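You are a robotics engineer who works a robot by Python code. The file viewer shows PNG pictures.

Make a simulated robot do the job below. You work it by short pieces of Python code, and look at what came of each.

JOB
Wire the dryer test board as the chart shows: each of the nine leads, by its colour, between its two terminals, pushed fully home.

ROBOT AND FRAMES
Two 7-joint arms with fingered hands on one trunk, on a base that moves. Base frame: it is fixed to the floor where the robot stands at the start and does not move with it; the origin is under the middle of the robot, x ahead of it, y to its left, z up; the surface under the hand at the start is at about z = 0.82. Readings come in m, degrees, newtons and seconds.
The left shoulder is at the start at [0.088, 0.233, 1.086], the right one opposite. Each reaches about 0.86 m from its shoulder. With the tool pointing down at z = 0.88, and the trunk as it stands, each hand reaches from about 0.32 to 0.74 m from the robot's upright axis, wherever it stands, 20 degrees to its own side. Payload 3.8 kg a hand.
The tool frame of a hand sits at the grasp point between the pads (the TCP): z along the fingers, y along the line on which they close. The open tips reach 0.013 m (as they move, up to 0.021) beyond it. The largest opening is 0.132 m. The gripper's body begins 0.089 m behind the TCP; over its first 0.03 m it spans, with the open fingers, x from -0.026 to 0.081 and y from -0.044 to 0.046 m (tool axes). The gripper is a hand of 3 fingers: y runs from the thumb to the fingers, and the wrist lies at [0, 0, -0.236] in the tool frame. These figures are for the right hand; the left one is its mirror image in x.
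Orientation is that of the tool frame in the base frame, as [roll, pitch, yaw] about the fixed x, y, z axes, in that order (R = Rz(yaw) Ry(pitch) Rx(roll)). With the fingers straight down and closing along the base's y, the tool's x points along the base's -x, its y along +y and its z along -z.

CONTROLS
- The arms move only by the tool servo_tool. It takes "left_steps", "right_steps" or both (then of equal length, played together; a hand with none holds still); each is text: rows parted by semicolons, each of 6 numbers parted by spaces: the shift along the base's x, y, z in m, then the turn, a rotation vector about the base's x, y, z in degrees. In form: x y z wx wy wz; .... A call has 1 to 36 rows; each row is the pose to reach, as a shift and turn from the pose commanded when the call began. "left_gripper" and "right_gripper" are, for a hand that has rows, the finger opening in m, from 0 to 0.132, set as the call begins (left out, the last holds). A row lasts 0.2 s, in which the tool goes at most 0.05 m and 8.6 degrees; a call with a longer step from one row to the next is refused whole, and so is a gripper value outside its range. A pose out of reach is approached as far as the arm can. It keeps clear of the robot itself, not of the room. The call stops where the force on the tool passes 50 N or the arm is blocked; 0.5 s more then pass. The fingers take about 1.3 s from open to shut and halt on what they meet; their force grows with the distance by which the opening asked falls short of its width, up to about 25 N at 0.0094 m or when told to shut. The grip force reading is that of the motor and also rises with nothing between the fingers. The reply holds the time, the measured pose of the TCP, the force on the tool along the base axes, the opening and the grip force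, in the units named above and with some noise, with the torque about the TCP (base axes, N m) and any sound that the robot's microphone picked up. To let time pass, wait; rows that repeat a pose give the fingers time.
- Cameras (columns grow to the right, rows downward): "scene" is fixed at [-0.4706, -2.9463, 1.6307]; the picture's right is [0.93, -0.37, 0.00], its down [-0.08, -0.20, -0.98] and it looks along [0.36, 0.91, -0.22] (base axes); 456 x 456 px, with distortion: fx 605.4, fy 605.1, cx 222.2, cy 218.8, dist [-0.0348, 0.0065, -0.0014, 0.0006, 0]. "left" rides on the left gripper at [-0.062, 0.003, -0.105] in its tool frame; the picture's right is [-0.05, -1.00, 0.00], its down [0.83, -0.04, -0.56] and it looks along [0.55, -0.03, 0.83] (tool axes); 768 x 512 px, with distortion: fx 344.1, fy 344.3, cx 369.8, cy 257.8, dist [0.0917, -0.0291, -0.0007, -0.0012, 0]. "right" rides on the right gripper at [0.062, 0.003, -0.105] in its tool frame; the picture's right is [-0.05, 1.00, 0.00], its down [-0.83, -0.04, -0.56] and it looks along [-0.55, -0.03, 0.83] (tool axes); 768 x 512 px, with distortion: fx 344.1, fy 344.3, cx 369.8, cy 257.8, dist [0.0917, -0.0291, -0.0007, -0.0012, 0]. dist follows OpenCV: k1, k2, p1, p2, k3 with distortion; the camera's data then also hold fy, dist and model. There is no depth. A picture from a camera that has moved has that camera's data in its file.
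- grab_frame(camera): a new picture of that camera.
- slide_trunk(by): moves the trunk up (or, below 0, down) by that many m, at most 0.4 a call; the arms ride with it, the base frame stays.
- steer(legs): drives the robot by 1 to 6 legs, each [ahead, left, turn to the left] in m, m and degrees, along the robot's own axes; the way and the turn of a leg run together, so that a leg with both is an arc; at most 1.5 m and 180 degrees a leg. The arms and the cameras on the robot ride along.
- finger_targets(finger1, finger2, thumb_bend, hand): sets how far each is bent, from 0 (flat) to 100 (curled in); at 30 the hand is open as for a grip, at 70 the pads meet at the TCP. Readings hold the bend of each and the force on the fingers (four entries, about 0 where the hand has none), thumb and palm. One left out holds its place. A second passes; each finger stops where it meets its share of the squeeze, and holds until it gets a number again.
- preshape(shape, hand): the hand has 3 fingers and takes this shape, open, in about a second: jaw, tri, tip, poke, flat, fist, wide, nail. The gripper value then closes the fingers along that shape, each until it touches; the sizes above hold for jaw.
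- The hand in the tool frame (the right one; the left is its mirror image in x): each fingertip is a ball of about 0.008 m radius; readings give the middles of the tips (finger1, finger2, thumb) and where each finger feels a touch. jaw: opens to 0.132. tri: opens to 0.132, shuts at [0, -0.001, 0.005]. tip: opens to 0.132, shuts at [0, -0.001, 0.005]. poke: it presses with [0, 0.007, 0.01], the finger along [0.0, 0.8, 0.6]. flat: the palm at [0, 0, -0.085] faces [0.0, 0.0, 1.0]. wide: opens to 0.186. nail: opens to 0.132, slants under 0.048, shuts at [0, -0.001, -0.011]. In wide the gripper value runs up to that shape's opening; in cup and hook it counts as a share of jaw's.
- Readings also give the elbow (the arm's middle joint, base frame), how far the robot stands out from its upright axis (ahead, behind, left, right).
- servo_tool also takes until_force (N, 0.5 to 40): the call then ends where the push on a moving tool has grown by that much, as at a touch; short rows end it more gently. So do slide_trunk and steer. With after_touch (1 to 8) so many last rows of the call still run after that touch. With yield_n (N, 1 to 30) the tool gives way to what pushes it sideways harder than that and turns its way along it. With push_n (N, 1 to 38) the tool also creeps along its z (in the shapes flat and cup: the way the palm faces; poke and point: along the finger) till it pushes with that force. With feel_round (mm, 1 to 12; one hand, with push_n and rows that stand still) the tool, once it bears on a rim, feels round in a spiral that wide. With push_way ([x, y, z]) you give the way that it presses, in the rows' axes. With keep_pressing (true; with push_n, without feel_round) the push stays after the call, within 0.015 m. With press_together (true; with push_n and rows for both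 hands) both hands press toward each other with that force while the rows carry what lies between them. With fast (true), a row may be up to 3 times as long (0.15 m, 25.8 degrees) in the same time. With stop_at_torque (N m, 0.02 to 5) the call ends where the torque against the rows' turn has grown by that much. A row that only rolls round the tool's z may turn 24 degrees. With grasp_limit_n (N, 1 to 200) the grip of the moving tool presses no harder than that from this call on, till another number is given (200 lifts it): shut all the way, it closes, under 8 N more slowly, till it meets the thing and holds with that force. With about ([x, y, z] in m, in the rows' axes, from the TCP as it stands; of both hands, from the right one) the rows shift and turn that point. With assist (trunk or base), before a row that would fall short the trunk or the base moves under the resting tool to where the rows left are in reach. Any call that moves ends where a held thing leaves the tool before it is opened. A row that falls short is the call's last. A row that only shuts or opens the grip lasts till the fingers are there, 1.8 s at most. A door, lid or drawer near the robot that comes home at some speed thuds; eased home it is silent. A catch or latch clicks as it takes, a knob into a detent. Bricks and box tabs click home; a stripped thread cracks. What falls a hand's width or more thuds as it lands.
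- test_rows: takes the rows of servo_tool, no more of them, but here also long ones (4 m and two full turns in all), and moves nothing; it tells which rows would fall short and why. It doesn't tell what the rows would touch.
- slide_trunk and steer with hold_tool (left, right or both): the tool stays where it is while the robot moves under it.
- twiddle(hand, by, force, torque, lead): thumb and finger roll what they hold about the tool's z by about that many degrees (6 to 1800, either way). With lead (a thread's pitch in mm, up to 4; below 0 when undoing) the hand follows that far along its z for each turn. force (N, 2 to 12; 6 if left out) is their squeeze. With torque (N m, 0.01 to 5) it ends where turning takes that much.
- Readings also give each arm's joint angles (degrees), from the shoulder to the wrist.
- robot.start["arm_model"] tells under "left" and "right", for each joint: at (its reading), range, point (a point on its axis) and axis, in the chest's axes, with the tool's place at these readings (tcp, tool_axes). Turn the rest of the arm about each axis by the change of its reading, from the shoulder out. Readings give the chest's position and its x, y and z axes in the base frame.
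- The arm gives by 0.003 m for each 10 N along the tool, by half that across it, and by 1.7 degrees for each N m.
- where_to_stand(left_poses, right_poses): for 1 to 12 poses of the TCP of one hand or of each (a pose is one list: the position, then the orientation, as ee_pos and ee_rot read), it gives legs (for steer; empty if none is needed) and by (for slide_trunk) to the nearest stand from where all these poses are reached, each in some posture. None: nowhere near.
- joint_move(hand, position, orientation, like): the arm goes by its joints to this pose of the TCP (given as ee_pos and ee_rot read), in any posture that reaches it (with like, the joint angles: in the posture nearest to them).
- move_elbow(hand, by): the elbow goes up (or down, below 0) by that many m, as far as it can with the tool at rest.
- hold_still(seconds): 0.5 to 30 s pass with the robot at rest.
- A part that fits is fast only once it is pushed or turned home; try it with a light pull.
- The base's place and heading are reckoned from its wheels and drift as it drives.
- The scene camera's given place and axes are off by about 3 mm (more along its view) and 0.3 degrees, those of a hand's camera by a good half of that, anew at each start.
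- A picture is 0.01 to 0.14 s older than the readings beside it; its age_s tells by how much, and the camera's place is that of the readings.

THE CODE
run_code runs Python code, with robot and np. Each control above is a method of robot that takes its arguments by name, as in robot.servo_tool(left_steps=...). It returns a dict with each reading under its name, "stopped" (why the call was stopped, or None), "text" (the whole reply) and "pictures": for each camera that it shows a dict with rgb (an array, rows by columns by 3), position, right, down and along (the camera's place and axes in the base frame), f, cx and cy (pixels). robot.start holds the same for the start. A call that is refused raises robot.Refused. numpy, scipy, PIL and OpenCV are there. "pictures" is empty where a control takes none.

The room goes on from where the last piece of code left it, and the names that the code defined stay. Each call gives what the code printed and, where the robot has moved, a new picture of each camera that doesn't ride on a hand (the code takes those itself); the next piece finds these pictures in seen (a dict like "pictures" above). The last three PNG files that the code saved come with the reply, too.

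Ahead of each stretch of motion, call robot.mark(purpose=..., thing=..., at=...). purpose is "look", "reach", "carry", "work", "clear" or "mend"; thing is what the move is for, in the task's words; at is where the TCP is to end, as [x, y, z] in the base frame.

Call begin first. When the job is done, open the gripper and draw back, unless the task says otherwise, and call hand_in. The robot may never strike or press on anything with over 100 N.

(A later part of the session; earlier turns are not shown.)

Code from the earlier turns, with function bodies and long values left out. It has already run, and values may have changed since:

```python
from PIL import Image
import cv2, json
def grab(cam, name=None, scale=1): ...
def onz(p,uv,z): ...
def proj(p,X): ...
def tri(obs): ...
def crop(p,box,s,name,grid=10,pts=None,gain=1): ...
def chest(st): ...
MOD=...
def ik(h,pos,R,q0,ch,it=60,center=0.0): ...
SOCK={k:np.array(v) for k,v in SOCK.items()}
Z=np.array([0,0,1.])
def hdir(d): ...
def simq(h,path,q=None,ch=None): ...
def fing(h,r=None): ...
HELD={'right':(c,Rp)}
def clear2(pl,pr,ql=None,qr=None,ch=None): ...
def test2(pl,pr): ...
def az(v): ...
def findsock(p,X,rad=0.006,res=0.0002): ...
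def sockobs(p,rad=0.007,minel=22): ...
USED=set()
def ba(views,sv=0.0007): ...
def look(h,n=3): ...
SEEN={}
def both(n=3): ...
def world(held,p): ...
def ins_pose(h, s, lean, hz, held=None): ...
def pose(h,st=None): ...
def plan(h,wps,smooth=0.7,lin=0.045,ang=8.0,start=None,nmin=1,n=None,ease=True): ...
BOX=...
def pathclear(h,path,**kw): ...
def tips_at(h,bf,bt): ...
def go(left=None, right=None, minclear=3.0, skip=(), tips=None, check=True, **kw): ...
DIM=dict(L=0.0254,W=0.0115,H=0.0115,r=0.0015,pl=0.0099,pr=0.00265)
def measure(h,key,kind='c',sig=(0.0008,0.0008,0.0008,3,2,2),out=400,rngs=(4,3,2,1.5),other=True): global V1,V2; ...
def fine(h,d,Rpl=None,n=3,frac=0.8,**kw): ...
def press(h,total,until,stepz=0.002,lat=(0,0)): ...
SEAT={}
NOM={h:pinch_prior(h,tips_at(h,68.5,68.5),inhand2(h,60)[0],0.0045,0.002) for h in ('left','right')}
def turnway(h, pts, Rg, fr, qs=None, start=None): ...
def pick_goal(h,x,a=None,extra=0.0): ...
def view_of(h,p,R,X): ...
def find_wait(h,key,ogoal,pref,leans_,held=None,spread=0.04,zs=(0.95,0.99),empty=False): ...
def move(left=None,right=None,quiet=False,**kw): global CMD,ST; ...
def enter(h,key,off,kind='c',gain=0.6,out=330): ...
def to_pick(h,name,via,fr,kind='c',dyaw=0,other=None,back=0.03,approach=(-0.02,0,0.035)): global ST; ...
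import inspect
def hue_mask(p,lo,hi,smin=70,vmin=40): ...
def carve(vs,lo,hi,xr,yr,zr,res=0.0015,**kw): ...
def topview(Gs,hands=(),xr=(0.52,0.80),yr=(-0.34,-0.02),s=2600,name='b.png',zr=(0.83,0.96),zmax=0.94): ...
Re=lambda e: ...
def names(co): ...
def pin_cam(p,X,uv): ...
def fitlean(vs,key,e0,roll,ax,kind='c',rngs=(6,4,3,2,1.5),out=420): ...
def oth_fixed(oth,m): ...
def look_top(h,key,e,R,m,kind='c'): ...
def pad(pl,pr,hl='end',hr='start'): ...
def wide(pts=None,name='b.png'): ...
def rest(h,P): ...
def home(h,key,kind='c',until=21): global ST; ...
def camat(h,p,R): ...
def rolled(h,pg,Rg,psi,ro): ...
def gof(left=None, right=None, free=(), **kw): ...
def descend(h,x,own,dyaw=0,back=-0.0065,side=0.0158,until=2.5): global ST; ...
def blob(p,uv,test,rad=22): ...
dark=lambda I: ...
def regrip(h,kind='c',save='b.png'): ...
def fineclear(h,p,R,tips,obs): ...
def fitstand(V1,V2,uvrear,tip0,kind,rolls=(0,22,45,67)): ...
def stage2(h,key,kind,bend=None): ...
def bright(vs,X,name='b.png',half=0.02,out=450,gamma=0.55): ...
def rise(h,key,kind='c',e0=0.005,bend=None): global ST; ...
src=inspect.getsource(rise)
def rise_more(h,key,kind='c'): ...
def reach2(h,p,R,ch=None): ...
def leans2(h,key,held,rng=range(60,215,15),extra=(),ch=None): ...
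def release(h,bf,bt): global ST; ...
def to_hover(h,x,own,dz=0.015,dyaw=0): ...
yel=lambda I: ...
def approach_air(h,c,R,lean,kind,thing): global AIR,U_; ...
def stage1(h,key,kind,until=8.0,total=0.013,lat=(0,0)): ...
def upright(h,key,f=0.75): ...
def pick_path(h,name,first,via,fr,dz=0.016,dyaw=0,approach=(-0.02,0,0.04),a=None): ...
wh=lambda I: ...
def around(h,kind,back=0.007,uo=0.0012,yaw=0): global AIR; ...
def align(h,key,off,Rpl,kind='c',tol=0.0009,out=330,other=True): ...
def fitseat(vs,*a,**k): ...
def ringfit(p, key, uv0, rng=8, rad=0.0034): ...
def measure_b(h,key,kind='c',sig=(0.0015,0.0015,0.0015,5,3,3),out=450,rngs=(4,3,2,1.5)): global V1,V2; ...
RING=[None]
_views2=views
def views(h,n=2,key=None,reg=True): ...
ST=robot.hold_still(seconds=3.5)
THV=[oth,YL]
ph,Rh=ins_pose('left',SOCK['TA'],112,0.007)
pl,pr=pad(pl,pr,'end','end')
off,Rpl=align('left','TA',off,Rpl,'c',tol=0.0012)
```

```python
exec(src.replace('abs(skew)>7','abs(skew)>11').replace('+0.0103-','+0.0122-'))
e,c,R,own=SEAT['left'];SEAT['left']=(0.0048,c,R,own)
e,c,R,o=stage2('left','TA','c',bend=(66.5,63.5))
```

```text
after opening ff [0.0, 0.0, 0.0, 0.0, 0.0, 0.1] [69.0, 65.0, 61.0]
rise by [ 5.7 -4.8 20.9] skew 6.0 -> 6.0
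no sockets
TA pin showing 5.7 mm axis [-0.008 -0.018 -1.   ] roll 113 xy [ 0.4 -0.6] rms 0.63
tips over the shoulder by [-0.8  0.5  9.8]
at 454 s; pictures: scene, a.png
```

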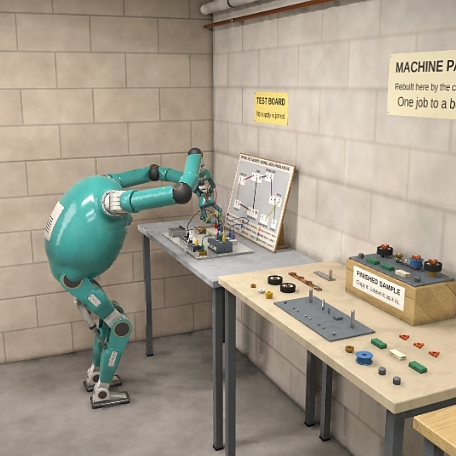

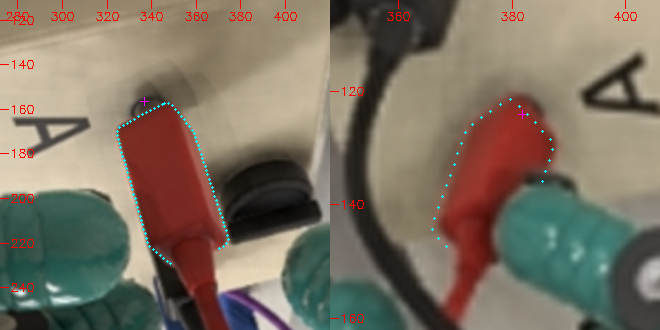

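```python
def finish_home(h,key,kind):
    e,c,R,o=SEAT[h]
    if o[2]<0.0108:
        dz=0.012-o[2];p0,Rq=pose(h);move(**{h:[(p0+dz*Z,Rq)]},quiet=True);SEAT[h]=(e,c,R,o+dz*Z)
    return home(h,key,kind)
r=finish_home('left','TA','c')
```

```text
t 457.9 pressed 11.1 mm F [-2.3, 0.8, 5.6] ff [0.0, 6.9, 0.1, 0.0, 1.8, 0.1] ['heard: snap']
left tips mm [[-12.8, 18.4, -10.7], [12.4, 5.3, 3.7], [-0.2, -9.3, 4.2]] bend [69.0, 71.0, 70.0] ff [0.0, 6.9, 0.1, 0.0, 1.8, 0.1] gap 0.0181 F [-2.3, 0.8, 5.6]
stopped in row 11 (left hand): the force on the tool changed by as much as was asked; the commanded pose now lies on the row's line, as far along as the tool got
no sockets
TA pin showing 0.8 mm axis [-0.001  0.017 -1.   ] roll 114 xy [-0.3 -0.3] rms 0.46
at 458 s; pictures: scene, a.png
```

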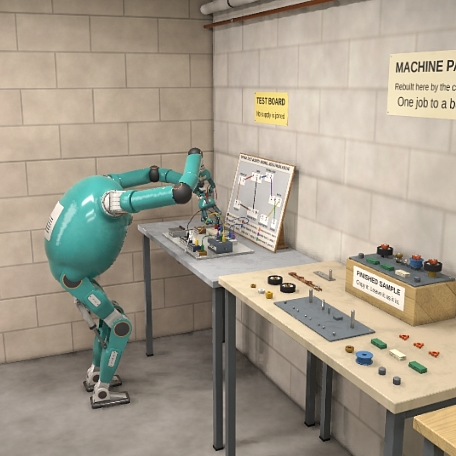

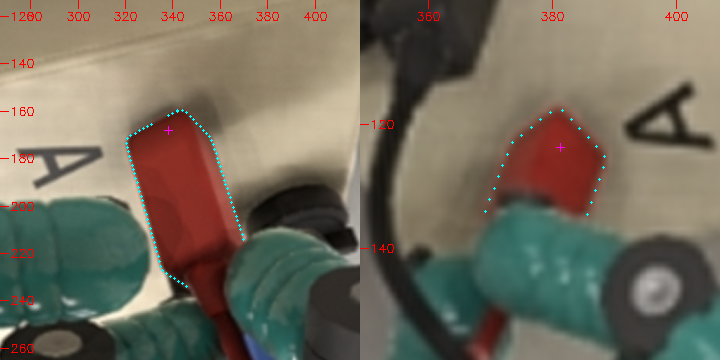

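```python
ph,Rh=ins_pose('right',SOCK['S2'],-158,0.007)
pw,Rw=find_wait('left','S2',(ph,Rh),(0.64,0.19),[85,75,95],held=NOM['left'],zs=(0.97,0.99),spread=0.025)
robot.mark(purpose='clear',thing='red plug in timer A',at=[float(v) for v in pw])
release('left',64,66.8)
p0,Rq=pose('left');p1,R1_=pose('right')
WL=turnway('left',[p0+0.03*hdir(112)+0.028*Z,[0.635,0.09,0.99],pw],Rw,[0,0.5,1])
WR=turnway('right',[[0.575,-0.06,1.07],[0.59,0.03,1.01],ph+0.045*Z],Rh,[0.3,0.9,1])
pl=plan('left',WL,smooth=0.6,lin=0.04);pr=plan('right',WR,smooth=0.6,lin=0.032);print(len(pl),len(pr));pr=[pose('right')]*2+pr;pl,pr=pad(pl,pr,'end','end')
print(len(pl),clear2(pl,pr),simq('left',pl),simq('right',pr),pathclear('left',pl[1:]),pathclear('right',pr),test2(pl,pr))
robot.mark(purpose='carry',thing='red plug to thermostat 2',at=[float(v) for v in ph])
r=gof(pl,pr,free=('left',))
V2,V1=both(3);wide(np.array([SOCK[k] for k in ('S1','S2','H1','H2')]))
for p in (V1,V2):print({k:(v[0].round(1),v[1],v[2]) for k,v in sockobs(p,rad=0.009).items()})
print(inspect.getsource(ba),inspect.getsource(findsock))
```

```text
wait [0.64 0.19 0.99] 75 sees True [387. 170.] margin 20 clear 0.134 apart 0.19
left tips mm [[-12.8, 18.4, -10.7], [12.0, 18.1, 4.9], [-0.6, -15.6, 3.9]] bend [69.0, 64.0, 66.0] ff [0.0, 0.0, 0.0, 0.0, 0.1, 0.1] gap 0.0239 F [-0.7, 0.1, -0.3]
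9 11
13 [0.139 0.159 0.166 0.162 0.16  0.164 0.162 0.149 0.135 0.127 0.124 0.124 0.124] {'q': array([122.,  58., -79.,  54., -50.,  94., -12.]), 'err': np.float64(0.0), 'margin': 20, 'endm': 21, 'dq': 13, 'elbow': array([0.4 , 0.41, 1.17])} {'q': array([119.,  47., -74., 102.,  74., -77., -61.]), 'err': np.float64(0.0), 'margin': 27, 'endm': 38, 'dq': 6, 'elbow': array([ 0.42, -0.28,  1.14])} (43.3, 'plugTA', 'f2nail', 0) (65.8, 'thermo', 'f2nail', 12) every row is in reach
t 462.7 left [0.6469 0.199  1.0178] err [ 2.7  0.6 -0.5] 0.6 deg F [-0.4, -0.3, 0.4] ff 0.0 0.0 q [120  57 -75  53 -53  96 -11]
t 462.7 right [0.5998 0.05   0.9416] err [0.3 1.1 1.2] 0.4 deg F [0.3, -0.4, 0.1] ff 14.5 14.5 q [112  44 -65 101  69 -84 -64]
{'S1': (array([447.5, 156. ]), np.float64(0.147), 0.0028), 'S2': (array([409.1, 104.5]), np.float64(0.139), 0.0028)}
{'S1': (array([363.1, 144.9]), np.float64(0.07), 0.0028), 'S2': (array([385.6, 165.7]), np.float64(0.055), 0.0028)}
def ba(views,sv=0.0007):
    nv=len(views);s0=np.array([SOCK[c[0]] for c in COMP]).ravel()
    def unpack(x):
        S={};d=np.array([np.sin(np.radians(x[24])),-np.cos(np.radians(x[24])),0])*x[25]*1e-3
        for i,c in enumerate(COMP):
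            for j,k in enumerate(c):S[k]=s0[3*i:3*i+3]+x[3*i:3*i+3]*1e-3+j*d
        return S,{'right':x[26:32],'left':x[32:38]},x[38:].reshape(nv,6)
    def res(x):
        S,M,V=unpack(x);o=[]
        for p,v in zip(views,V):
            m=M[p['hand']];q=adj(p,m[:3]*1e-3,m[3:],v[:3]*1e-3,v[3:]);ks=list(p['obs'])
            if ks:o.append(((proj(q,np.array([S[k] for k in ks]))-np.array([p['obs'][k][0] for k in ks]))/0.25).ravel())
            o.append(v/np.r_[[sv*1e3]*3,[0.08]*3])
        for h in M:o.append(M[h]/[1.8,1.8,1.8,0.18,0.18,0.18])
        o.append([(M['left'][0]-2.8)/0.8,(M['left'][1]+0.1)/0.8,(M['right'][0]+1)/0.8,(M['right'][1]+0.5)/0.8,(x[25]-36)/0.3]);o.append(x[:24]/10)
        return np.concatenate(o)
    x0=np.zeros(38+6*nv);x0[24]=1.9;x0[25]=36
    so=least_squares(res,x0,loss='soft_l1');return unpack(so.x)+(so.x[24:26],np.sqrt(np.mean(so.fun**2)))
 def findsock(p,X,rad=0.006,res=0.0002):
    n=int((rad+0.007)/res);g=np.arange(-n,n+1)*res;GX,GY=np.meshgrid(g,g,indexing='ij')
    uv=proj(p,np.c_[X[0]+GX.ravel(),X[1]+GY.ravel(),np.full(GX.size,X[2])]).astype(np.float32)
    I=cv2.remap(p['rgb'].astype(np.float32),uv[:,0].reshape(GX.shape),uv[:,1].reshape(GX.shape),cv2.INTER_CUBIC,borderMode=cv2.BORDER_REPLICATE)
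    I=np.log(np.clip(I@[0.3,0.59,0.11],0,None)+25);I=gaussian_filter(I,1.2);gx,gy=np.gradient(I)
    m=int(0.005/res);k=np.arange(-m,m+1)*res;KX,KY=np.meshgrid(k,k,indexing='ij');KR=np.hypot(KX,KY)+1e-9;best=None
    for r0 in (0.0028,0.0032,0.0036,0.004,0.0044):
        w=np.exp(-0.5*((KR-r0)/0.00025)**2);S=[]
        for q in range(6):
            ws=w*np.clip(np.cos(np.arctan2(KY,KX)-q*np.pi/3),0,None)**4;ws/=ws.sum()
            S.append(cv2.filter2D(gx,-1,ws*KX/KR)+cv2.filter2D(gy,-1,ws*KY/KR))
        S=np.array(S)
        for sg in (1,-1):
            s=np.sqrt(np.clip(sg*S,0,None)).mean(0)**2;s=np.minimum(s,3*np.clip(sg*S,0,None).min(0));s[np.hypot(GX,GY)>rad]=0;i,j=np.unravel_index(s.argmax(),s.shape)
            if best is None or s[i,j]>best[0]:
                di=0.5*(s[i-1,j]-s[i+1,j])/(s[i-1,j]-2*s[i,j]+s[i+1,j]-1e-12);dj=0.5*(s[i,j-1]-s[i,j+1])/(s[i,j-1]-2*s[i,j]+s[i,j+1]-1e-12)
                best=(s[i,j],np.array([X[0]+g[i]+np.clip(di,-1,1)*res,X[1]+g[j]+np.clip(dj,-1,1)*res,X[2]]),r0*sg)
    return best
at 463 s; pictures: scene, b.png
```

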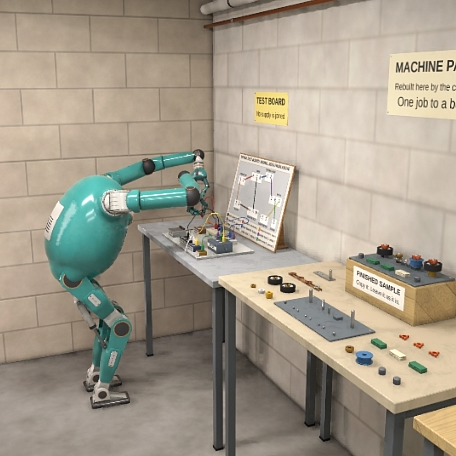

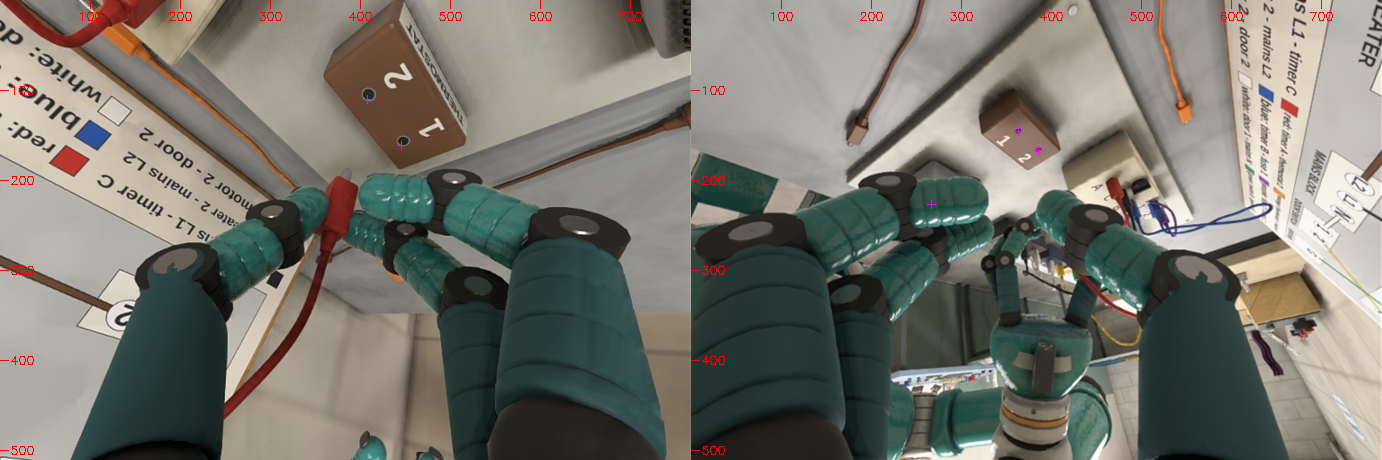

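```python
O=[sockobs(p,rad=0.009) for p in (V1,V2)];Xs={}
for k in ('S1','S2'):
    X,e_=tri([(p,o_[k][0]) for p,o_ in zip((V1,V2),O)]);Xs[k]=X;print(k,X,(X-SOCK[k])*1e3,e_)
print(np.linalg.norm(Xs['S1']-Xs['S2']))
for p in THV:
    o_=sockobs(p,rad=0.009);print({k:((v[3]-SOCK[k])*1e3).round(1).tolist() for k,v in o_.items()})
for p,o_ in zip((V1,V2),O):
    print([(z,round(np.linalg.norm(onz(p,o_['S1'][0],z)-onz(p,o_['S2'][0],z))*1e3,2)) for z in (0.855,0.8594,0.864)])
```

```text
S1 [0.6035 0.0885 0.857 ] [-0.6776 -1.0242 -2.462 ] [array([-0.5998,  0.023 ]), array([-0.3679,  0.0332])]
S2 [0.6047 0.0525 0.8569] [-0.6492 -1.0922 -2.4791] [array([-0.7999,  0.0916]), array([-0.4105, -0.0033])]
0.03606555509065462
{'H1': [0.1, -0.1, 0.0], 'H2': [0.0, -0.1, 0.0], 'S1': [0.1, 0.4, 0.0], 'S2': [0.0, 0.6, 0.0]}
{'S1': [0.1, -0.1, 0.0], 'S2': [0.1, -0.0, 0.0]}
[(0.855, np.float64(36.51)), (0.8594, np.float64(35.47)), (0.864, np.float64(34.38))]
[(0.855, np.float64(36.46)), (0.8594, np.float64(35.75)), (0.864, np.float64(35.0))]
at 463 s; pictures: none, as the robot has not moved
```

```python
SOCK['S1']=np.array([0.6037,0.0887,0.8573]);SOCK['S2']=np.array([0.6049,0.0527,0.8573]);BOX['thermo']=BOX['thermo'][:4]+(0.8573,)
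regrip('right','c');ph,Rh=ins_pose('right',SOCK['S2'],-158,0.007)
r=go(right=plan('right',[(ph,Rh)],lin=0.02,nmin=3))
off,Rpl=measure('right','S2','c',sig=(0.0015,0.0015,0.002,5,4,4),rngs=(6,4,3,2,1.5));wide(SOCK['S2'])
```

```text
right held: d [-0.2 -0.   0.5] [1.  1.1 1. ] rms 0.33 balls [[-4.5, -11.3, -0.2], [-5.9, 12.0, -0.9]] axis [ 0.022 -0.015 -1.   ]
finger clearance ([9.1, 8.8, 10.2], 88)
t 463.9 right [0.5979 0.0488 0.8945] err [-1.6  0.5  1.4] 0.6 deg F [-0.1, -0.6, 0.8] ff 14.4 14.5 q [108  42 -67 102  65 -82 -61]
right held: d [ 0.8 -0.4 -1. ] [ 0.4 -2.4  1. ] rms 0.46 balls [[-5.5, -10.8, 1.1], [-6.5, 12.5, 0.3]] axis [-0.036 -0.038 -0.999]
tip - socket mm [-2.06  0.14  7.11] tilt 3.0 sees socket [True, True] shift [ 0.3  0.  -0.1]
at 464 s; pictures: scene, a.png, b.png
```

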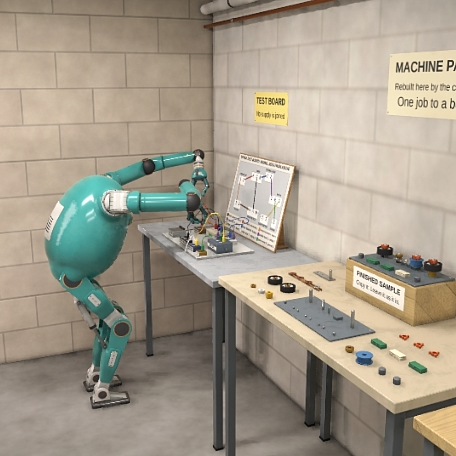

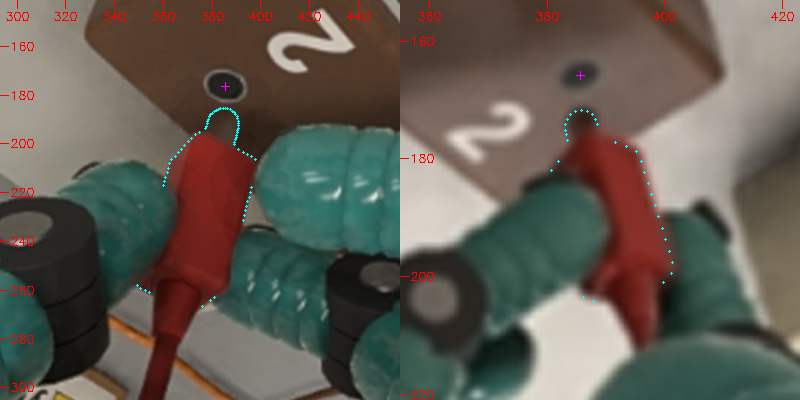

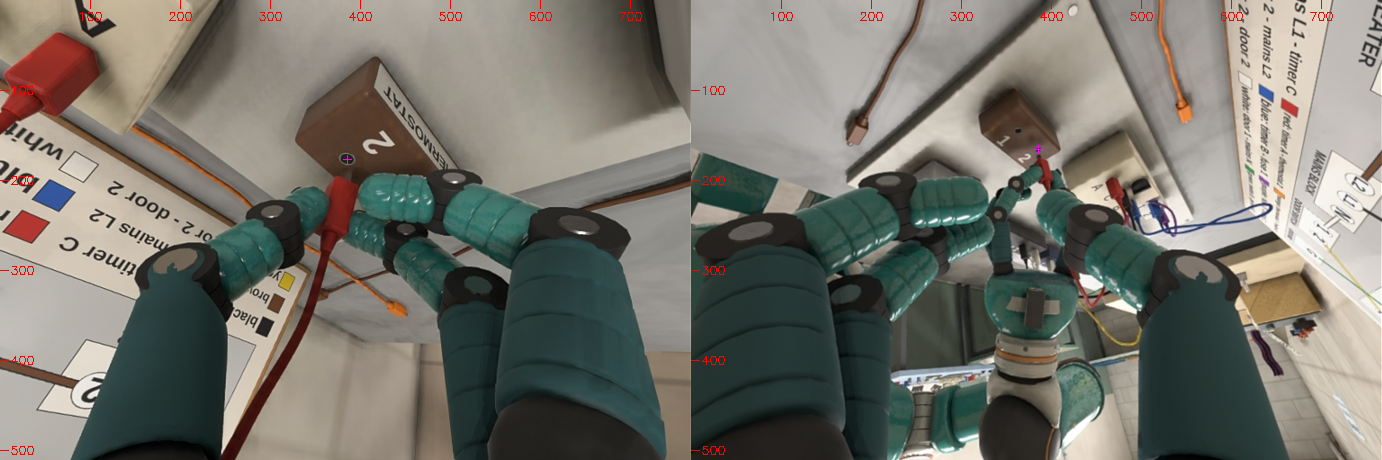

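```python
robot.mark(purpose='work',thing='red plug into thermostat 2',at=[float(v) for v in ph-0.017*Z])
off,Rpl=align('right','S2',off,Rpl,'c',tol=0.0013)
if np.linalg.norm(off[:2])<0.0016:
    F=enter('right','S2',off,'c',gain=0.7)
```

```text
right held: d [ 1.  -0.5 -1.3] [ 0.2 -0.8  1. ] rms 0.50 balls [[-6.6, -10.1, 2.5], [-7.2, 13.2, 1.7]] axis [-0.017 -0.025 -1.   ]
tip - socket mm [0.25 0.09 2.55] tilt 1.7 sees socket [True, True] shift [ 0.3  0.9 -1.2]
t 466.1 right [0.599  0.0483 0.8841] err [-1.4  1.1  2.5] 0.5 deg F [-1.3, 0.4, -1.0] ff 9.3 8.1 q [105  44 -67 104  62 -79 -59]
no sockets
at 466 s; pictures: scene, a.png, b.png
```

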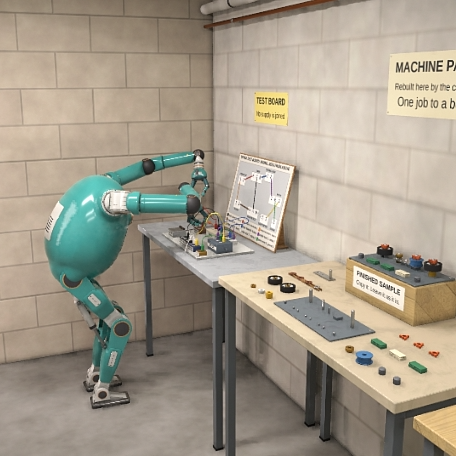

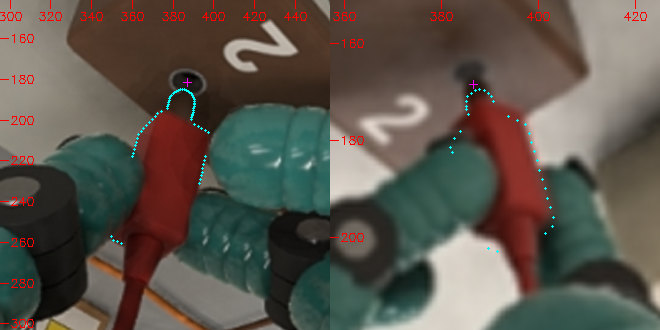

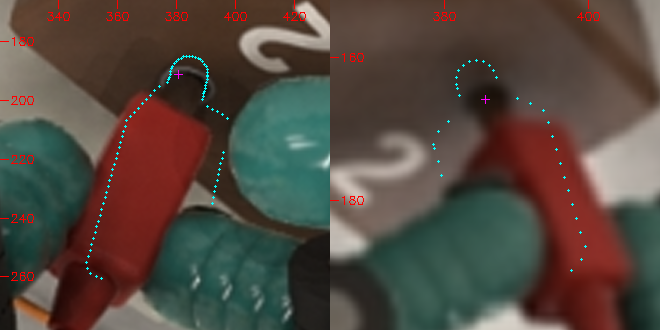

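```python
fing('right');USED.discard('S2')
V1,V2=views('right',3);USED.add('S2')
V1=look('right',3);uv,s_=ringfit(V1,'S2',proj(V1,SOCK['S2']),rng=8);print(uv,s_,proj(V1,SOCK['S2']))
o1=pin_cam(V1,SOCK['S2'],uv);m_=o1['position']-V1['position'];o1['tool']=(V1['tool'][0]+m_,V1['tool'][1]);o1['balls']=[(b+m_,r_) for b,r_ in V1['balls']]
o2=pin_cam(V2,SOCK['S2'],(385.6,165.8));o2['balls']=o1['balls']
cw,Rw_=world(HELD['right'],o1)
e,c,R=fitlean([o1,o2],'S2',0.008,az(Rw_[:,2]),[-0.08,0.12,-1],'c',out=450,rngs=(8,6,4,3,2,1.5))
print([(R.T@(o1['tool'][0]+o1['tool'][1]@t-c)*1e3).round(1) for t in o1['tips']])
```

```text
right tips mm [[11.6, 16.0, -10.0], [-12.1, 5.0, 2.8], [0.4, -16.2, 5.2]] bend [70.0, 72.0, 67.0] ff [0.0, 9.3, 0.0, 0.0, 8.1, 0.1] gap 0.0226 F [-1.3, 0.4, -1.0]
[383.8856 194.7357] 422.1596 [380.3856 191.2357]
cam shift [ 0.6 -1.7 -0.8]
cam shift [ 0.  -0.1  0.1]
S2 pin showing 8.1 mm axis [-0.115  0.116 -0.987] roll -153 xy [ 0.  -0.3] rms 0.48
[array([ -1.5, -11.3,  29.1]), array([ -4.5, -12.1,   0.2]), array([-5.9, 12.6,  0.8])]
at 466 s; pictures: a.png
```

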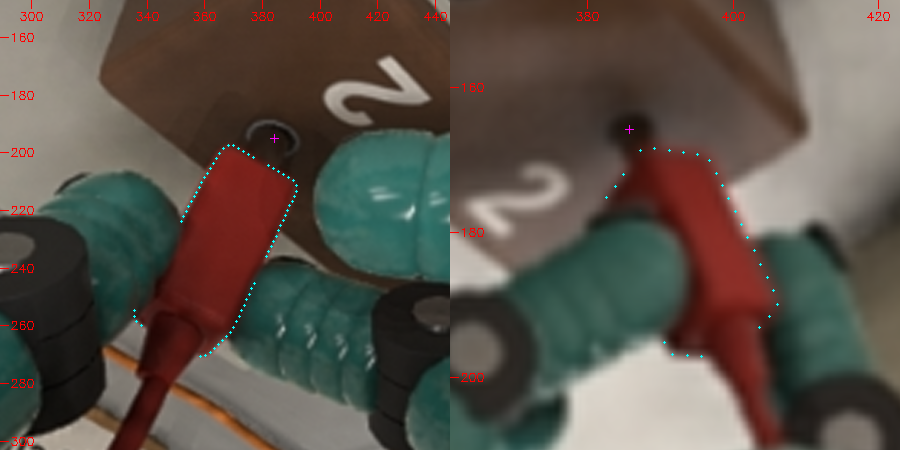

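```python
tp,TR=o1['tool'];HELD['right']=(TR.T@(c-tp),TR.T@R)
r=fine('right',np.array([0,0,-0.0012]),R,n=3,frac=0.9);fing('right')
def ringviews(h,key,uv2=None):
    own,oth=_views2(h,3);uv,s_=ringfit(own,key,proj(own,SOCK[key]),rng=8);print('ring',(uv-proj(own,SOCK[key])).round(1),round(s_))
    o1=pin_cam(own,SOCK[key],uv);m_=o1['position']-own['position'];o1['tool']=(own['tool'][0]+m_,own['tool'][1]);o1['balls']=[(b+m_,r_) for b,r_ in own['balls']];SEEN[h]=o1['tool']
    if uv2 is not None:oth=pin_cam(oth,SOCK[key],uv2)
    oth['balls']=o1['balls'];return o1,oth
o1,o2=ringviews('right','S2',(385.6,165.8))
e,c,R=fitlean([o1,o2],'S2',0.007,az(R[:,2]),[-0.01,0.01,-1],'c',out=450,rngs=(6,4,3,2,1.5))
```

```text
t 467.1 right [0.5962 0.0514 0.8832] err [-1.4  1.4  3.2] 0.4 deg F [-1.0, 0.6, 3.7] ff 14.9 15.1 q [108  41 -71 106  55 -84 -56]
right tips mm [[11.6, 16.0, -10.0], [-12.5, 7.2, 3.2], [-0.1, -12.6, 4.5]] bend [70.0, 71.0, 68.0] ff [0.0, 14.9, 0.1, 0.0, 15.1, 0.1] gap 0.0195 F [-1.0, 0.6, 3.7]
no sockets
ring [0.2 2.8] 460
cam shift [-0.2 -0.8 -0.7]
cam shift [ 0.1  0.1 -0.1]
S2 pin showing 7.2 mm axis [ 0.064 -0.055 -0.996] roll -156 xy [-0.3  0.1] rms 0.55
at 467 s; pictures: scene, a.png
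```

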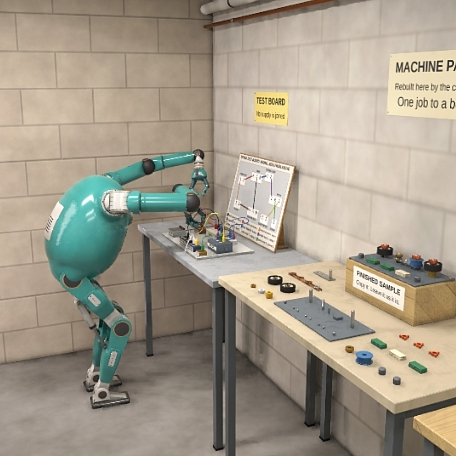

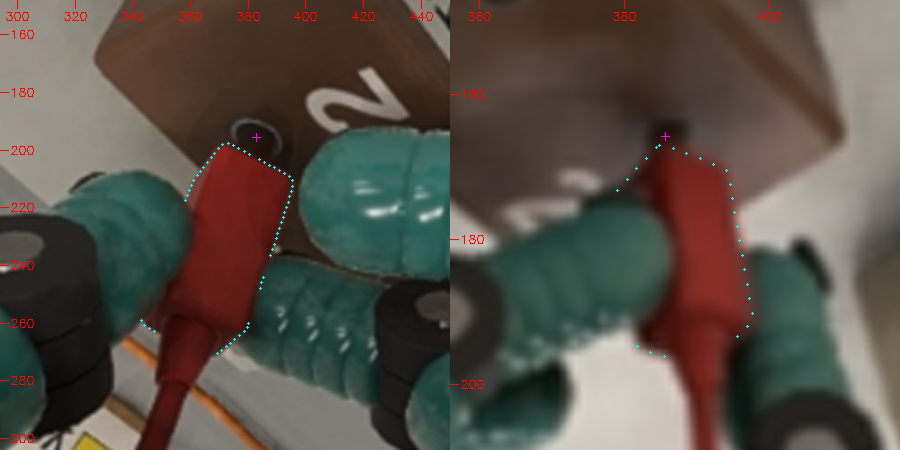

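```python
tp,TR=o1['tool'];HELD['right']=(TR.T@(c-tp),TR.T@R)
r=press('right',0.012,6.5,lat=(0.0012,-0.001));fing('right')
o1,o2=ringviews('right','S2',(385.6,165.8))
e,c,R=fitlean([o1,o2],'S2',0.005,az(R[:,2]),[-0.01,0.01,-1],'c',out=450,rngs=(6,4,3,2,1.5));SEAT['right']=(e,c,R,o1)
```

```text
t 468.8 pressed 2.8 mm F [-0.1, -0.5, 1.6] ff [0.0, 15.6, 0.1, 0.0, 15.4, 0.0] []
right tips mm [[11.6, 16.0, -10.0], [-11.5, 8.0, 3.2], [-0.5, -11.5, 3.8]] bend [70.0, 71.0, 68.0] ff [0.0, 15.6, 0.1, 0.0, 15.4, 0.0] gap 0.0183 F [-0.1, -0.5, 1.6]
no sockets
ring [2.5 1.5] 323
cam shift [ 0.6 -1.  -0.1]
cam shift [ 0.1  0.1 -0.2]
S2 pin showing 4.4 mm axis [ 0.006 -0.087 -0.996] roll -158 xy [-0.   0.2] rms 0.57
at 469 s; pictures: scene, a.png
```

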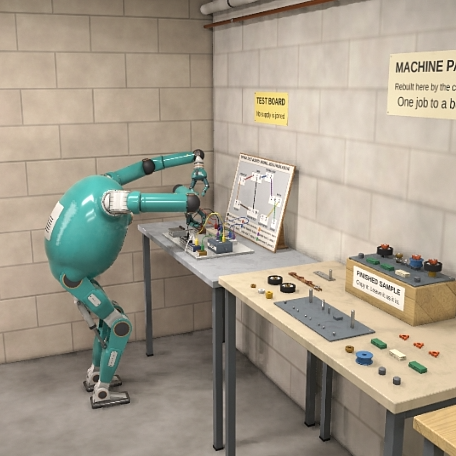

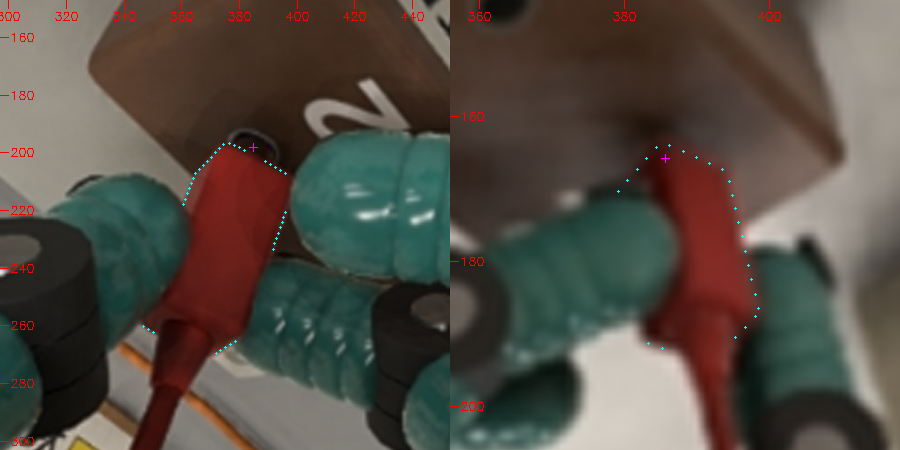

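```python
upright('right','S2',0.6);RING[0]='S2'
e,c,R,o=stage2('right','S2','c');RING[0]=None
```

```text
after opening ff [0.1, 0.0, 0.1, 0.1, 0.1, 0.0] [70.0, 66.0, 64.0]
rise by [ 1.4 -1.4 21.6] skew -2.9 -> -2.9
no sockets
ring [-1.5  3.2] 340
cam shift [-0.8 -0.6 -1.1]
S2 pin showing 4.6 mm axis [ 0.013 -0.047 -0.999] roll -158 xy [0. 0.] rms 0.46
tips over the shoulder by [-0.4 -1.6 11.1]
at 471 s; pictures: scene, a.png
```

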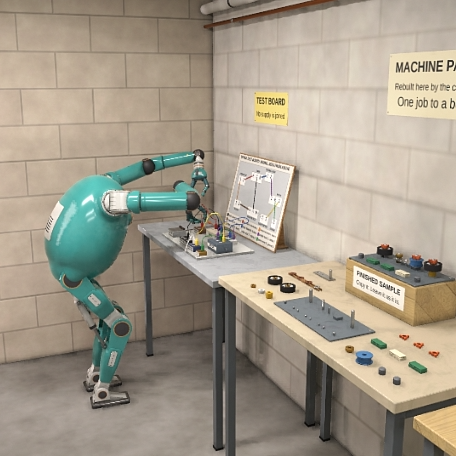

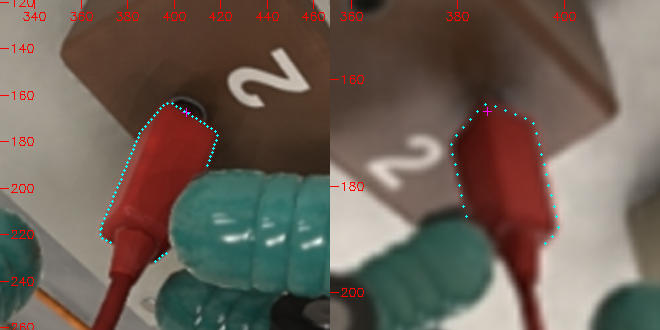

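```python
r=finish_home('right','S2','c')
lo,hi=MOD['left']['rng'].T
for psi in (91,84,78):
  for a_ in (52,56,62):
    pg,Rg=pick_goal('left',[0.737,0.301,psi],a_);res=[]
    for seed in ([110,40,-110,40,-60,95,-150],[100,45,-80,40,-30,95,-165],[110,40,-110,40,-60,95,150],[110,50,-100,50,-110,80,-120],[110,50,-100,50,-90,90,30],[110,50,-100,50,-90,90,-30]):
        q,e_,mg,P_=ik('left',pg+0.01*Z,Rg,np.array(seed,float),chest(ST),40,0.25);res.append((round(e_,4),-round(mg),np.round(q).astype(int).tolist()))
    print(psi,a_,min(res))
```

```text
t 474.5 pressed 7.5 mm F [2.1, -3.9, 10.1] ff [0.0, 13.0, 0.0, 0.1, 7.1, 0.0] ['heard: snap']
right tips mm [[11.6, 16.0, -10.0], [-12.2, 7.9, 2.0], [-1.1, -4.8, 1.9]] bend [70.0, 71.0, 71.0] ff [0.0, 13.0, 0.0, 0.1, 7.1, 0.0] gap 0.0117 F [2.1, -3.9, 10.1]
stopped in row 10 (right hand): the force on the tool changed by as much as was asked; the commanded pose now lies on the row's line, as far along as the tool got
no sockets
S2 pin showing 2.1 mm axis [ 0.054 -0.13  -0.99 ] roll -160 xy [0.6 0.7] rms 0.52
91 52 (np.float64(0.0265), -6, [113, 12, -113, 8, -101, 96, -8])
91 56 (np.float64(0.0324), -2, [112, 9, -117, 4, -101, 97, -9])
91 62 (np.float64(0.0354), -7, [110, 10, -105, 9, -119, 99, -6])
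84 52 (np.float64(0.0092), -2, [111, 10, -107, 4, -110, 92, -14])
84 56 (np.float64(0.0126), -1, [111, 9, -109, 3, -112, 93, -13])
84 62 (np.float64(0.0173), -3, [110, 8, -114, 5, -112, 94, -10])
78 52 (np.float64(0.0), -23, [115, 23, -108, 32, -110, 92, -3])
78 56 (np.float64(0.0), -22, [114, 20, -110, 29, -111, 93, -3])
78 62 (np.float64(0.0), -19, [112, 15, -112, 21, -116, 93, -5])
at 475 s; pictures: scene, a.png
```

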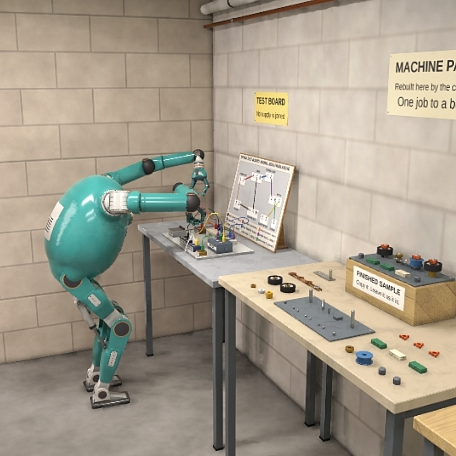

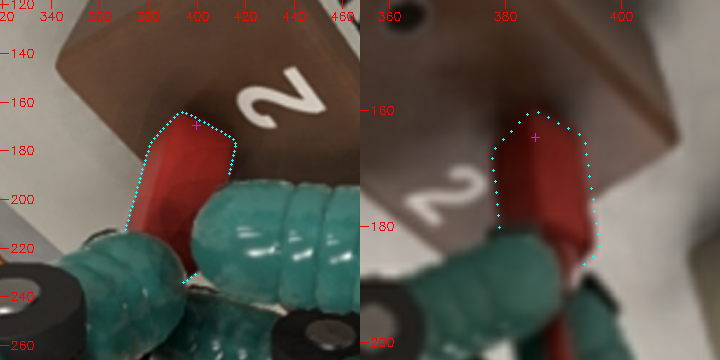

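```python
robot.mark(purpose='clear',thing='red plug in thermostat 2',at=[float(v) for v in pose('right')[0]+0.006*Z])
release('right',62,61)
own,oth=views('right',3);o2=pin_cam(oth,SOCK['S2'],(385.6,165.8));o2['balls']=oth['balls'];print(list(own.get('obs',{})))
e,c,R=fitseat([o2,own],'S2',0.0,az(R[:,2]),'c',(5,4,3,2,1.5),out=420,sig=(0.002,8,3,3,0.0005,0.0005))
```

```text
right tips mm [[11.6, 16.0, -10.0], [-12.0, 21.6, 5.4], [0.2, -24.6, 3.4]] bend [70.0, 62.0, 60.0] ff [0.0, 0.0, 0.1, 0.0, 0.0, 0.0] gap 0.0291 F [0.1, -0.2, 0.6]
no sockets
cam shift [-0.1  0.2 -0.2]
[]
S2 pin showing 2.0 mm axis [ 0.04  -0.081 -0.996] roll -157 xy [0.1 1.1] rms 0.55
at 477 s; pictures: scene, a.png
```

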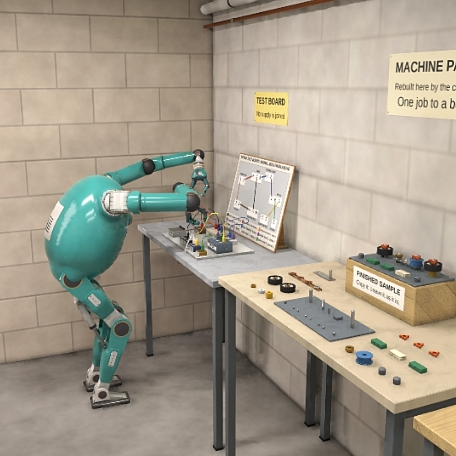

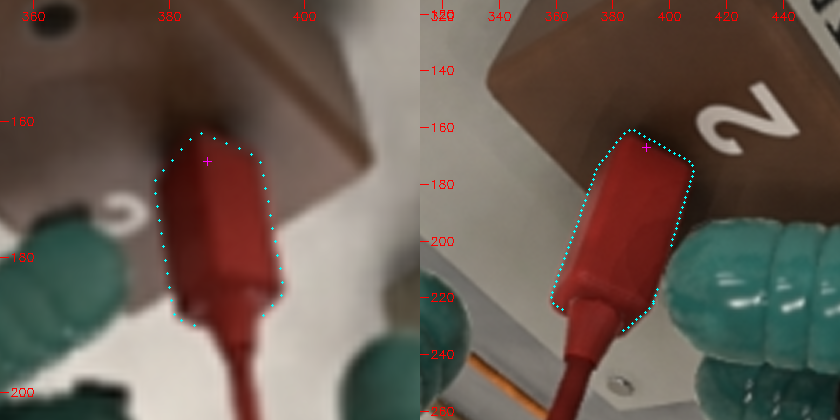

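```python
def reg_patch(p,ref,X,half=0.012,rng=0.005,res=0.0001):
    # shift camera p so that the flat patch round X falls where the registered picture ref has it
    def O(q,h_):
        g=np.arange(-h_,h_,res);GX,GY=np.meshgrid(g,g,indexing='ij');uv=proj(q,np.c_[X[0]+GX.ravel(),X[1]+GY.ravel(),np.full(GX.size,X[2])]).astype(np.float32)
        return cv2.remap(q['rgb'].astype(np.float32).mean(-1),uv[:,0].reshape(GX.shape),uv[:,1].reshape(GX.shape),cv2.INTER_CUBIC)
    T=O(ref,half);I=O(p,half+rng);M=cv2.matchTemplate(I,T,cv2.TM_CCOEFF_NORMED);i,j=np.unravel_index(M.argmax(),M.shape);d=np.array([i*res-rng,j*res-rng,0]);print('patch shift',(d*1e3).round(2),'score %.2f'%M.max())
    q=pin_cam(p,X,proj(p,X+d));m_=q['position']-p['position'];q['tool']=(p['tool'][0]+m_,p['tool'][1]);return q
lab=onz(o1,np.array([420.,186]),SOCK['S2'][2]);print(lab-SOCK['S2'])
own,oth=both(6)[::-1]
ow=reg_patch(own,o1,lab,half=0.007)
s1=findsock(oth,SOCK['S1'],0.004);print(proj(oth,s1[1]));ol=pin_cam(oth,SOCK['S1'],proj(oth,s1[1]));print(proj(ol,SOCK['S2']))
e,c,R=fitseat([ow,ol],'S2',0.0,az(R[:,2]),'c',(4,3,2,1.5),out=520,sig=(0.002,8,4,4,0.0003,0.0003))
```

```text
[-0.0181 -0.0004  0.    ]
patch shift [1.1 1.7 0. ] score 0.81
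cam shift [-0.3 -1.1 -1. ]
[362.9151 144.9686]
cam shift [ 0.8  0.7 -1. ]
[385.3117 165.8301]
S2 pin showing 1.5 mm axis [ 0.037 -0.084 -0.996] roll -157 xy [-0.1  0.4] rms 0.51
at 477 s; pictures: a.png
```

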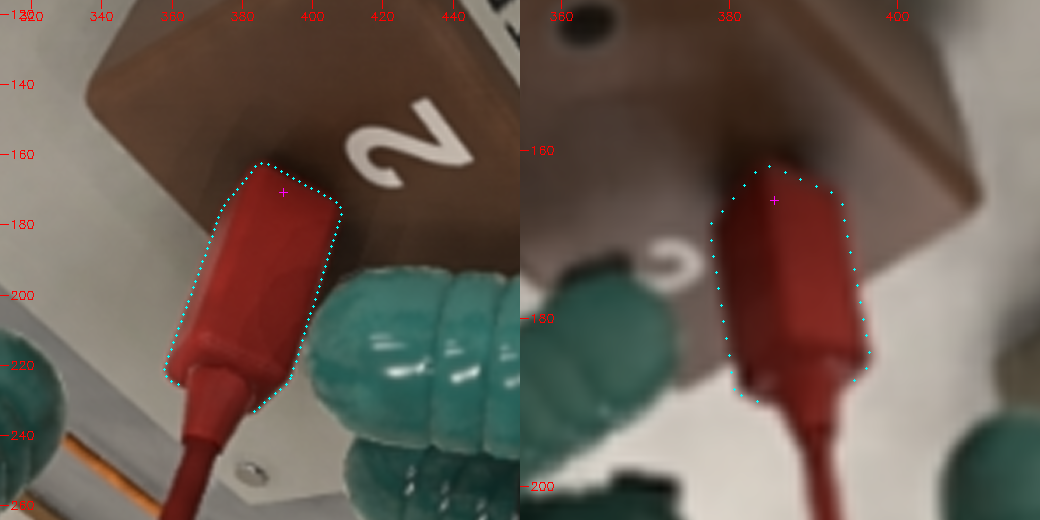

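```python
tc=tips_at('right',71.3,71.3);o=ow['tool'][0]+ow['tool'][1]@((tc[1]+tc[2])/2)-(c-R[:,0]*DIM['L']/2);print(o*1e3)
robot.mark(purpose='work',thing='red plug into thermostat 2',at=[float(v) for v in pose('right')[0]-0.005*Z])
p0,Rq=pose('right');d=np.r_[-o[:2]+[0,-0.0003],max(0,0.012-o[2])];assert np.linalg.norm(d)<0.012
move(right=[(p0+d*0.7,Rq),(p0+d,Rq)])
ST=robot.finger_targets(finger2=70.8,thumb_bend=71.2,hand='right');fing('right')
p0,Rq=pose('right');h0=max(o[2],0.012)-0.0105
path=[(p0-Z*(h0+0.003),Rq),(p0+[0.0003,-0.0007,-h0-0.006],Rq),(p0+[0.0007,-0.0016,-h0-0.009],Rq)]+[(p0+[0.0009,-0.002,-h0-0.009-0.003*i],Rq) for i in range(1,6)]
r=move(right=path,until_force=22);fing('right');print(r['stopped'])
own,oth=both(4)[::-1];ow=reg_patch(own,o1,lab,half=0.006);ol=pin_cam(oth,SOCK['S1'],proj(oth,findsock(oth,SOCK['S1'],0.004)[1]))
e,c,R=fitseat([ow,ol],'S2',0.0,az(R[:,2]),'c',(4,3,2,1.5),out=520,sig=(0.002,8,4,4,0.0003,0.0003))
```

```text
[-0.5282  1.9817  6.9481]
t 477.8 right [0.5985 0.052  0.8974] err [-2.7  6.   0.5] 1.4 deg F [-0.7, 0.0, 0.0] ff 0.0 0.1 q [108  42 -70 106  56 -84 -57]
right tips mm [[11.6, 16.0, -10.0], [-11.8, 7.7, 5.3], [0.1, -8.1, 3.1]] bend [70.0, 70.0, 70.0] ff [0.0, 0.0, 0.1, 0.0, 0.0, 0.1] gap 0.0155 F [0.5, -0.1, -0.1]
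t 480.9 right [0.6005 0.049  0.8941] err [-1.6  5.  22.7] 2.4 deg F [3.3, -1.7, 7.5] ff 11.1 4.3 q [107  42 -69 107  54 -83 -56]
right tips mm [[11.6, 16.0, -10.0], [-12.1, 8.0, 5.0], [-0.4, -5.2, 1.9]] bend [70.0, 70.0, 73.0] ff [0.0, 11.1, 0.1, 0.0, 4.3, 0.0] gap 0.012 F [3.3, -1.7, 7.5]
stopped in row 8 (right hand): the force on the tool changed by as much as was asked; the commanded pose now lies on the row's line, as far along as the tool got
patch shift [-0.5  1.6  0. ] score 0.84
cam shift [ 0.8 -1.4 -0.3]
cam shift [ 0.9  0.6 -0.9]
S2 pin showing 1.0 mm axis [ 0.02  -0.073 -0.997] roll -160 xy [-0.   0.1] rms 0.49
at 481 s; pictures: scene, a.png
```

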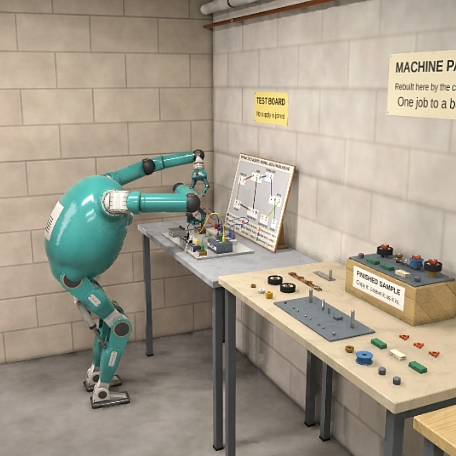

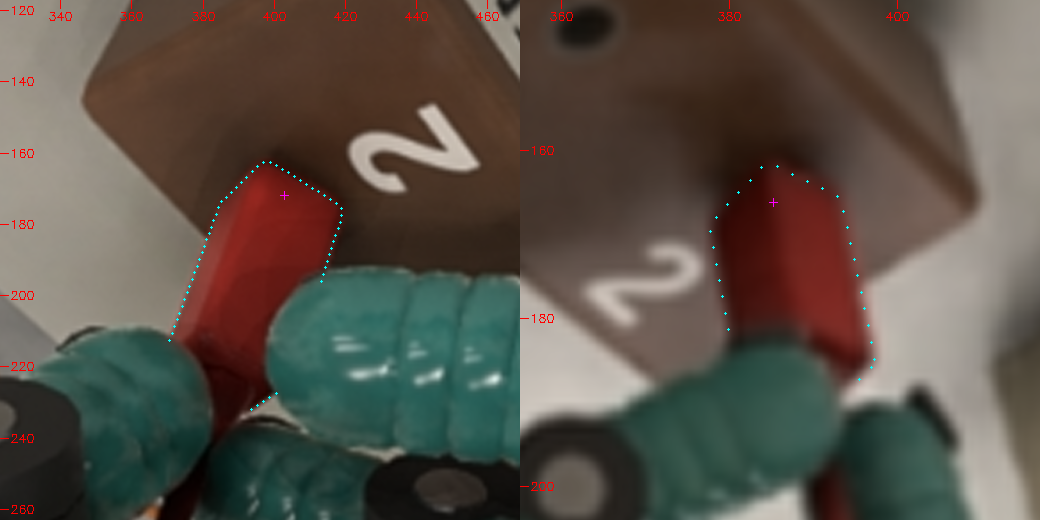

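```python
import inspect
Lv=look('left',3);Rv=look('right',3)
Image.fromarray(np.hstack([crop(p,(0,0,768,512),1.0,None,grid=100) for p in (Lv,Rv)])).save('a.png')
sc=grab('scene','b.png',2)
print({k:v for k,v in ST.items() if k not in('text','pictures')})
```

```text
{'stopped': "stopped in row 8 (right hand): the force on the tool changed by as much as was asked; the commanded pose now lies on the row's line, as far along as the tool got", 't': 480.9, 'left_ee_pos': [0.6455, 0.1992, 1.0175], 'left_ee_rot': [-166.9, -27.4, -132.4], 'left_force': [-0.3, 0.8, -0.3], 'left_ft_torque': [0.02, -0.01, 0.0], 'left_finger_gap': 0.0239, 'left_gripper_force': 0.1, 'left_shape': 'fingers', 'left_bend': [69.0, 64.0, 66.0], 'left_finger forces': [0.0, 0.0, 0.1, 0.0, 0.1, 0.1], 'left_fingertips': [[-0.0128, 0.0184, -0.0107], [0.012, 0.0181, 0.0049], [-0.0006, -0.0156, 0.0039]], 'left_joint angles': [120.4, 57.3, -75.4, 53.2, -52.9, 95.6, -11.3], 'left_elbow': [0.396, 0.4029, 1.1599], 'right_ee_pos': [0.6005, 0.049, 0.8941], 'right_ee_rot': [-154.7, 25.7, -118.2], 'right_force': [3.3, -1.7, 7.5], 'right_ft_torque': [0.08, -0.06, -0.07], 'right_finger_gap': 0.012, 'right_gripper_force': 7.4, 'right_shape': 'fingers', 'right_bend': [70.0, 70.0, 73.0], 'right_finger forces': [0.0, 11.1, 0.1, 0.0, 4.3, 0.0], 'right_fingertips': [[0.0116, 0.016, -0.01], [-0.0121, 0.008, 0.005], [-0.0004, -0.0052, 0.0019]], 'right_touch': [None, [-0.0069, 0.0055, 0.0109], [-0.0038, 0.0007, 0.0041]], 'right_joint angles': [106.9, 42.3, -69.4, 107.3, 54.2, -83.1, -56.5], 'right_elbow': [0.4312, -0.2801, 1.0724], "right joints allow a turn about the tool's z of": [300.0, -130.0], 'trunk travel left (down, up)': [-0.381, 0.101], 'robot x, y, heading': [0.0284, 0.0301, 0.1], 'stands out': [0.703, 0.28, 0.434, 0.368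], 'chest position': [0.0676, 0.0309, 1.0797], 'chest axes': [[0.8976, 0.0017, -0.4408], [-0.0019, 1.0, 0.0002], [0.4408, 0.0007, 0.8976]], 'stops so far': '1, the hardest at 52 N', 'stopped in row 8 (right hand)': "the force on the tool changed by as much as was asked; the commanded pose now lies on the row's line, as far along as the tool got"}
at 481 s; pictures: a.png, b.png
```

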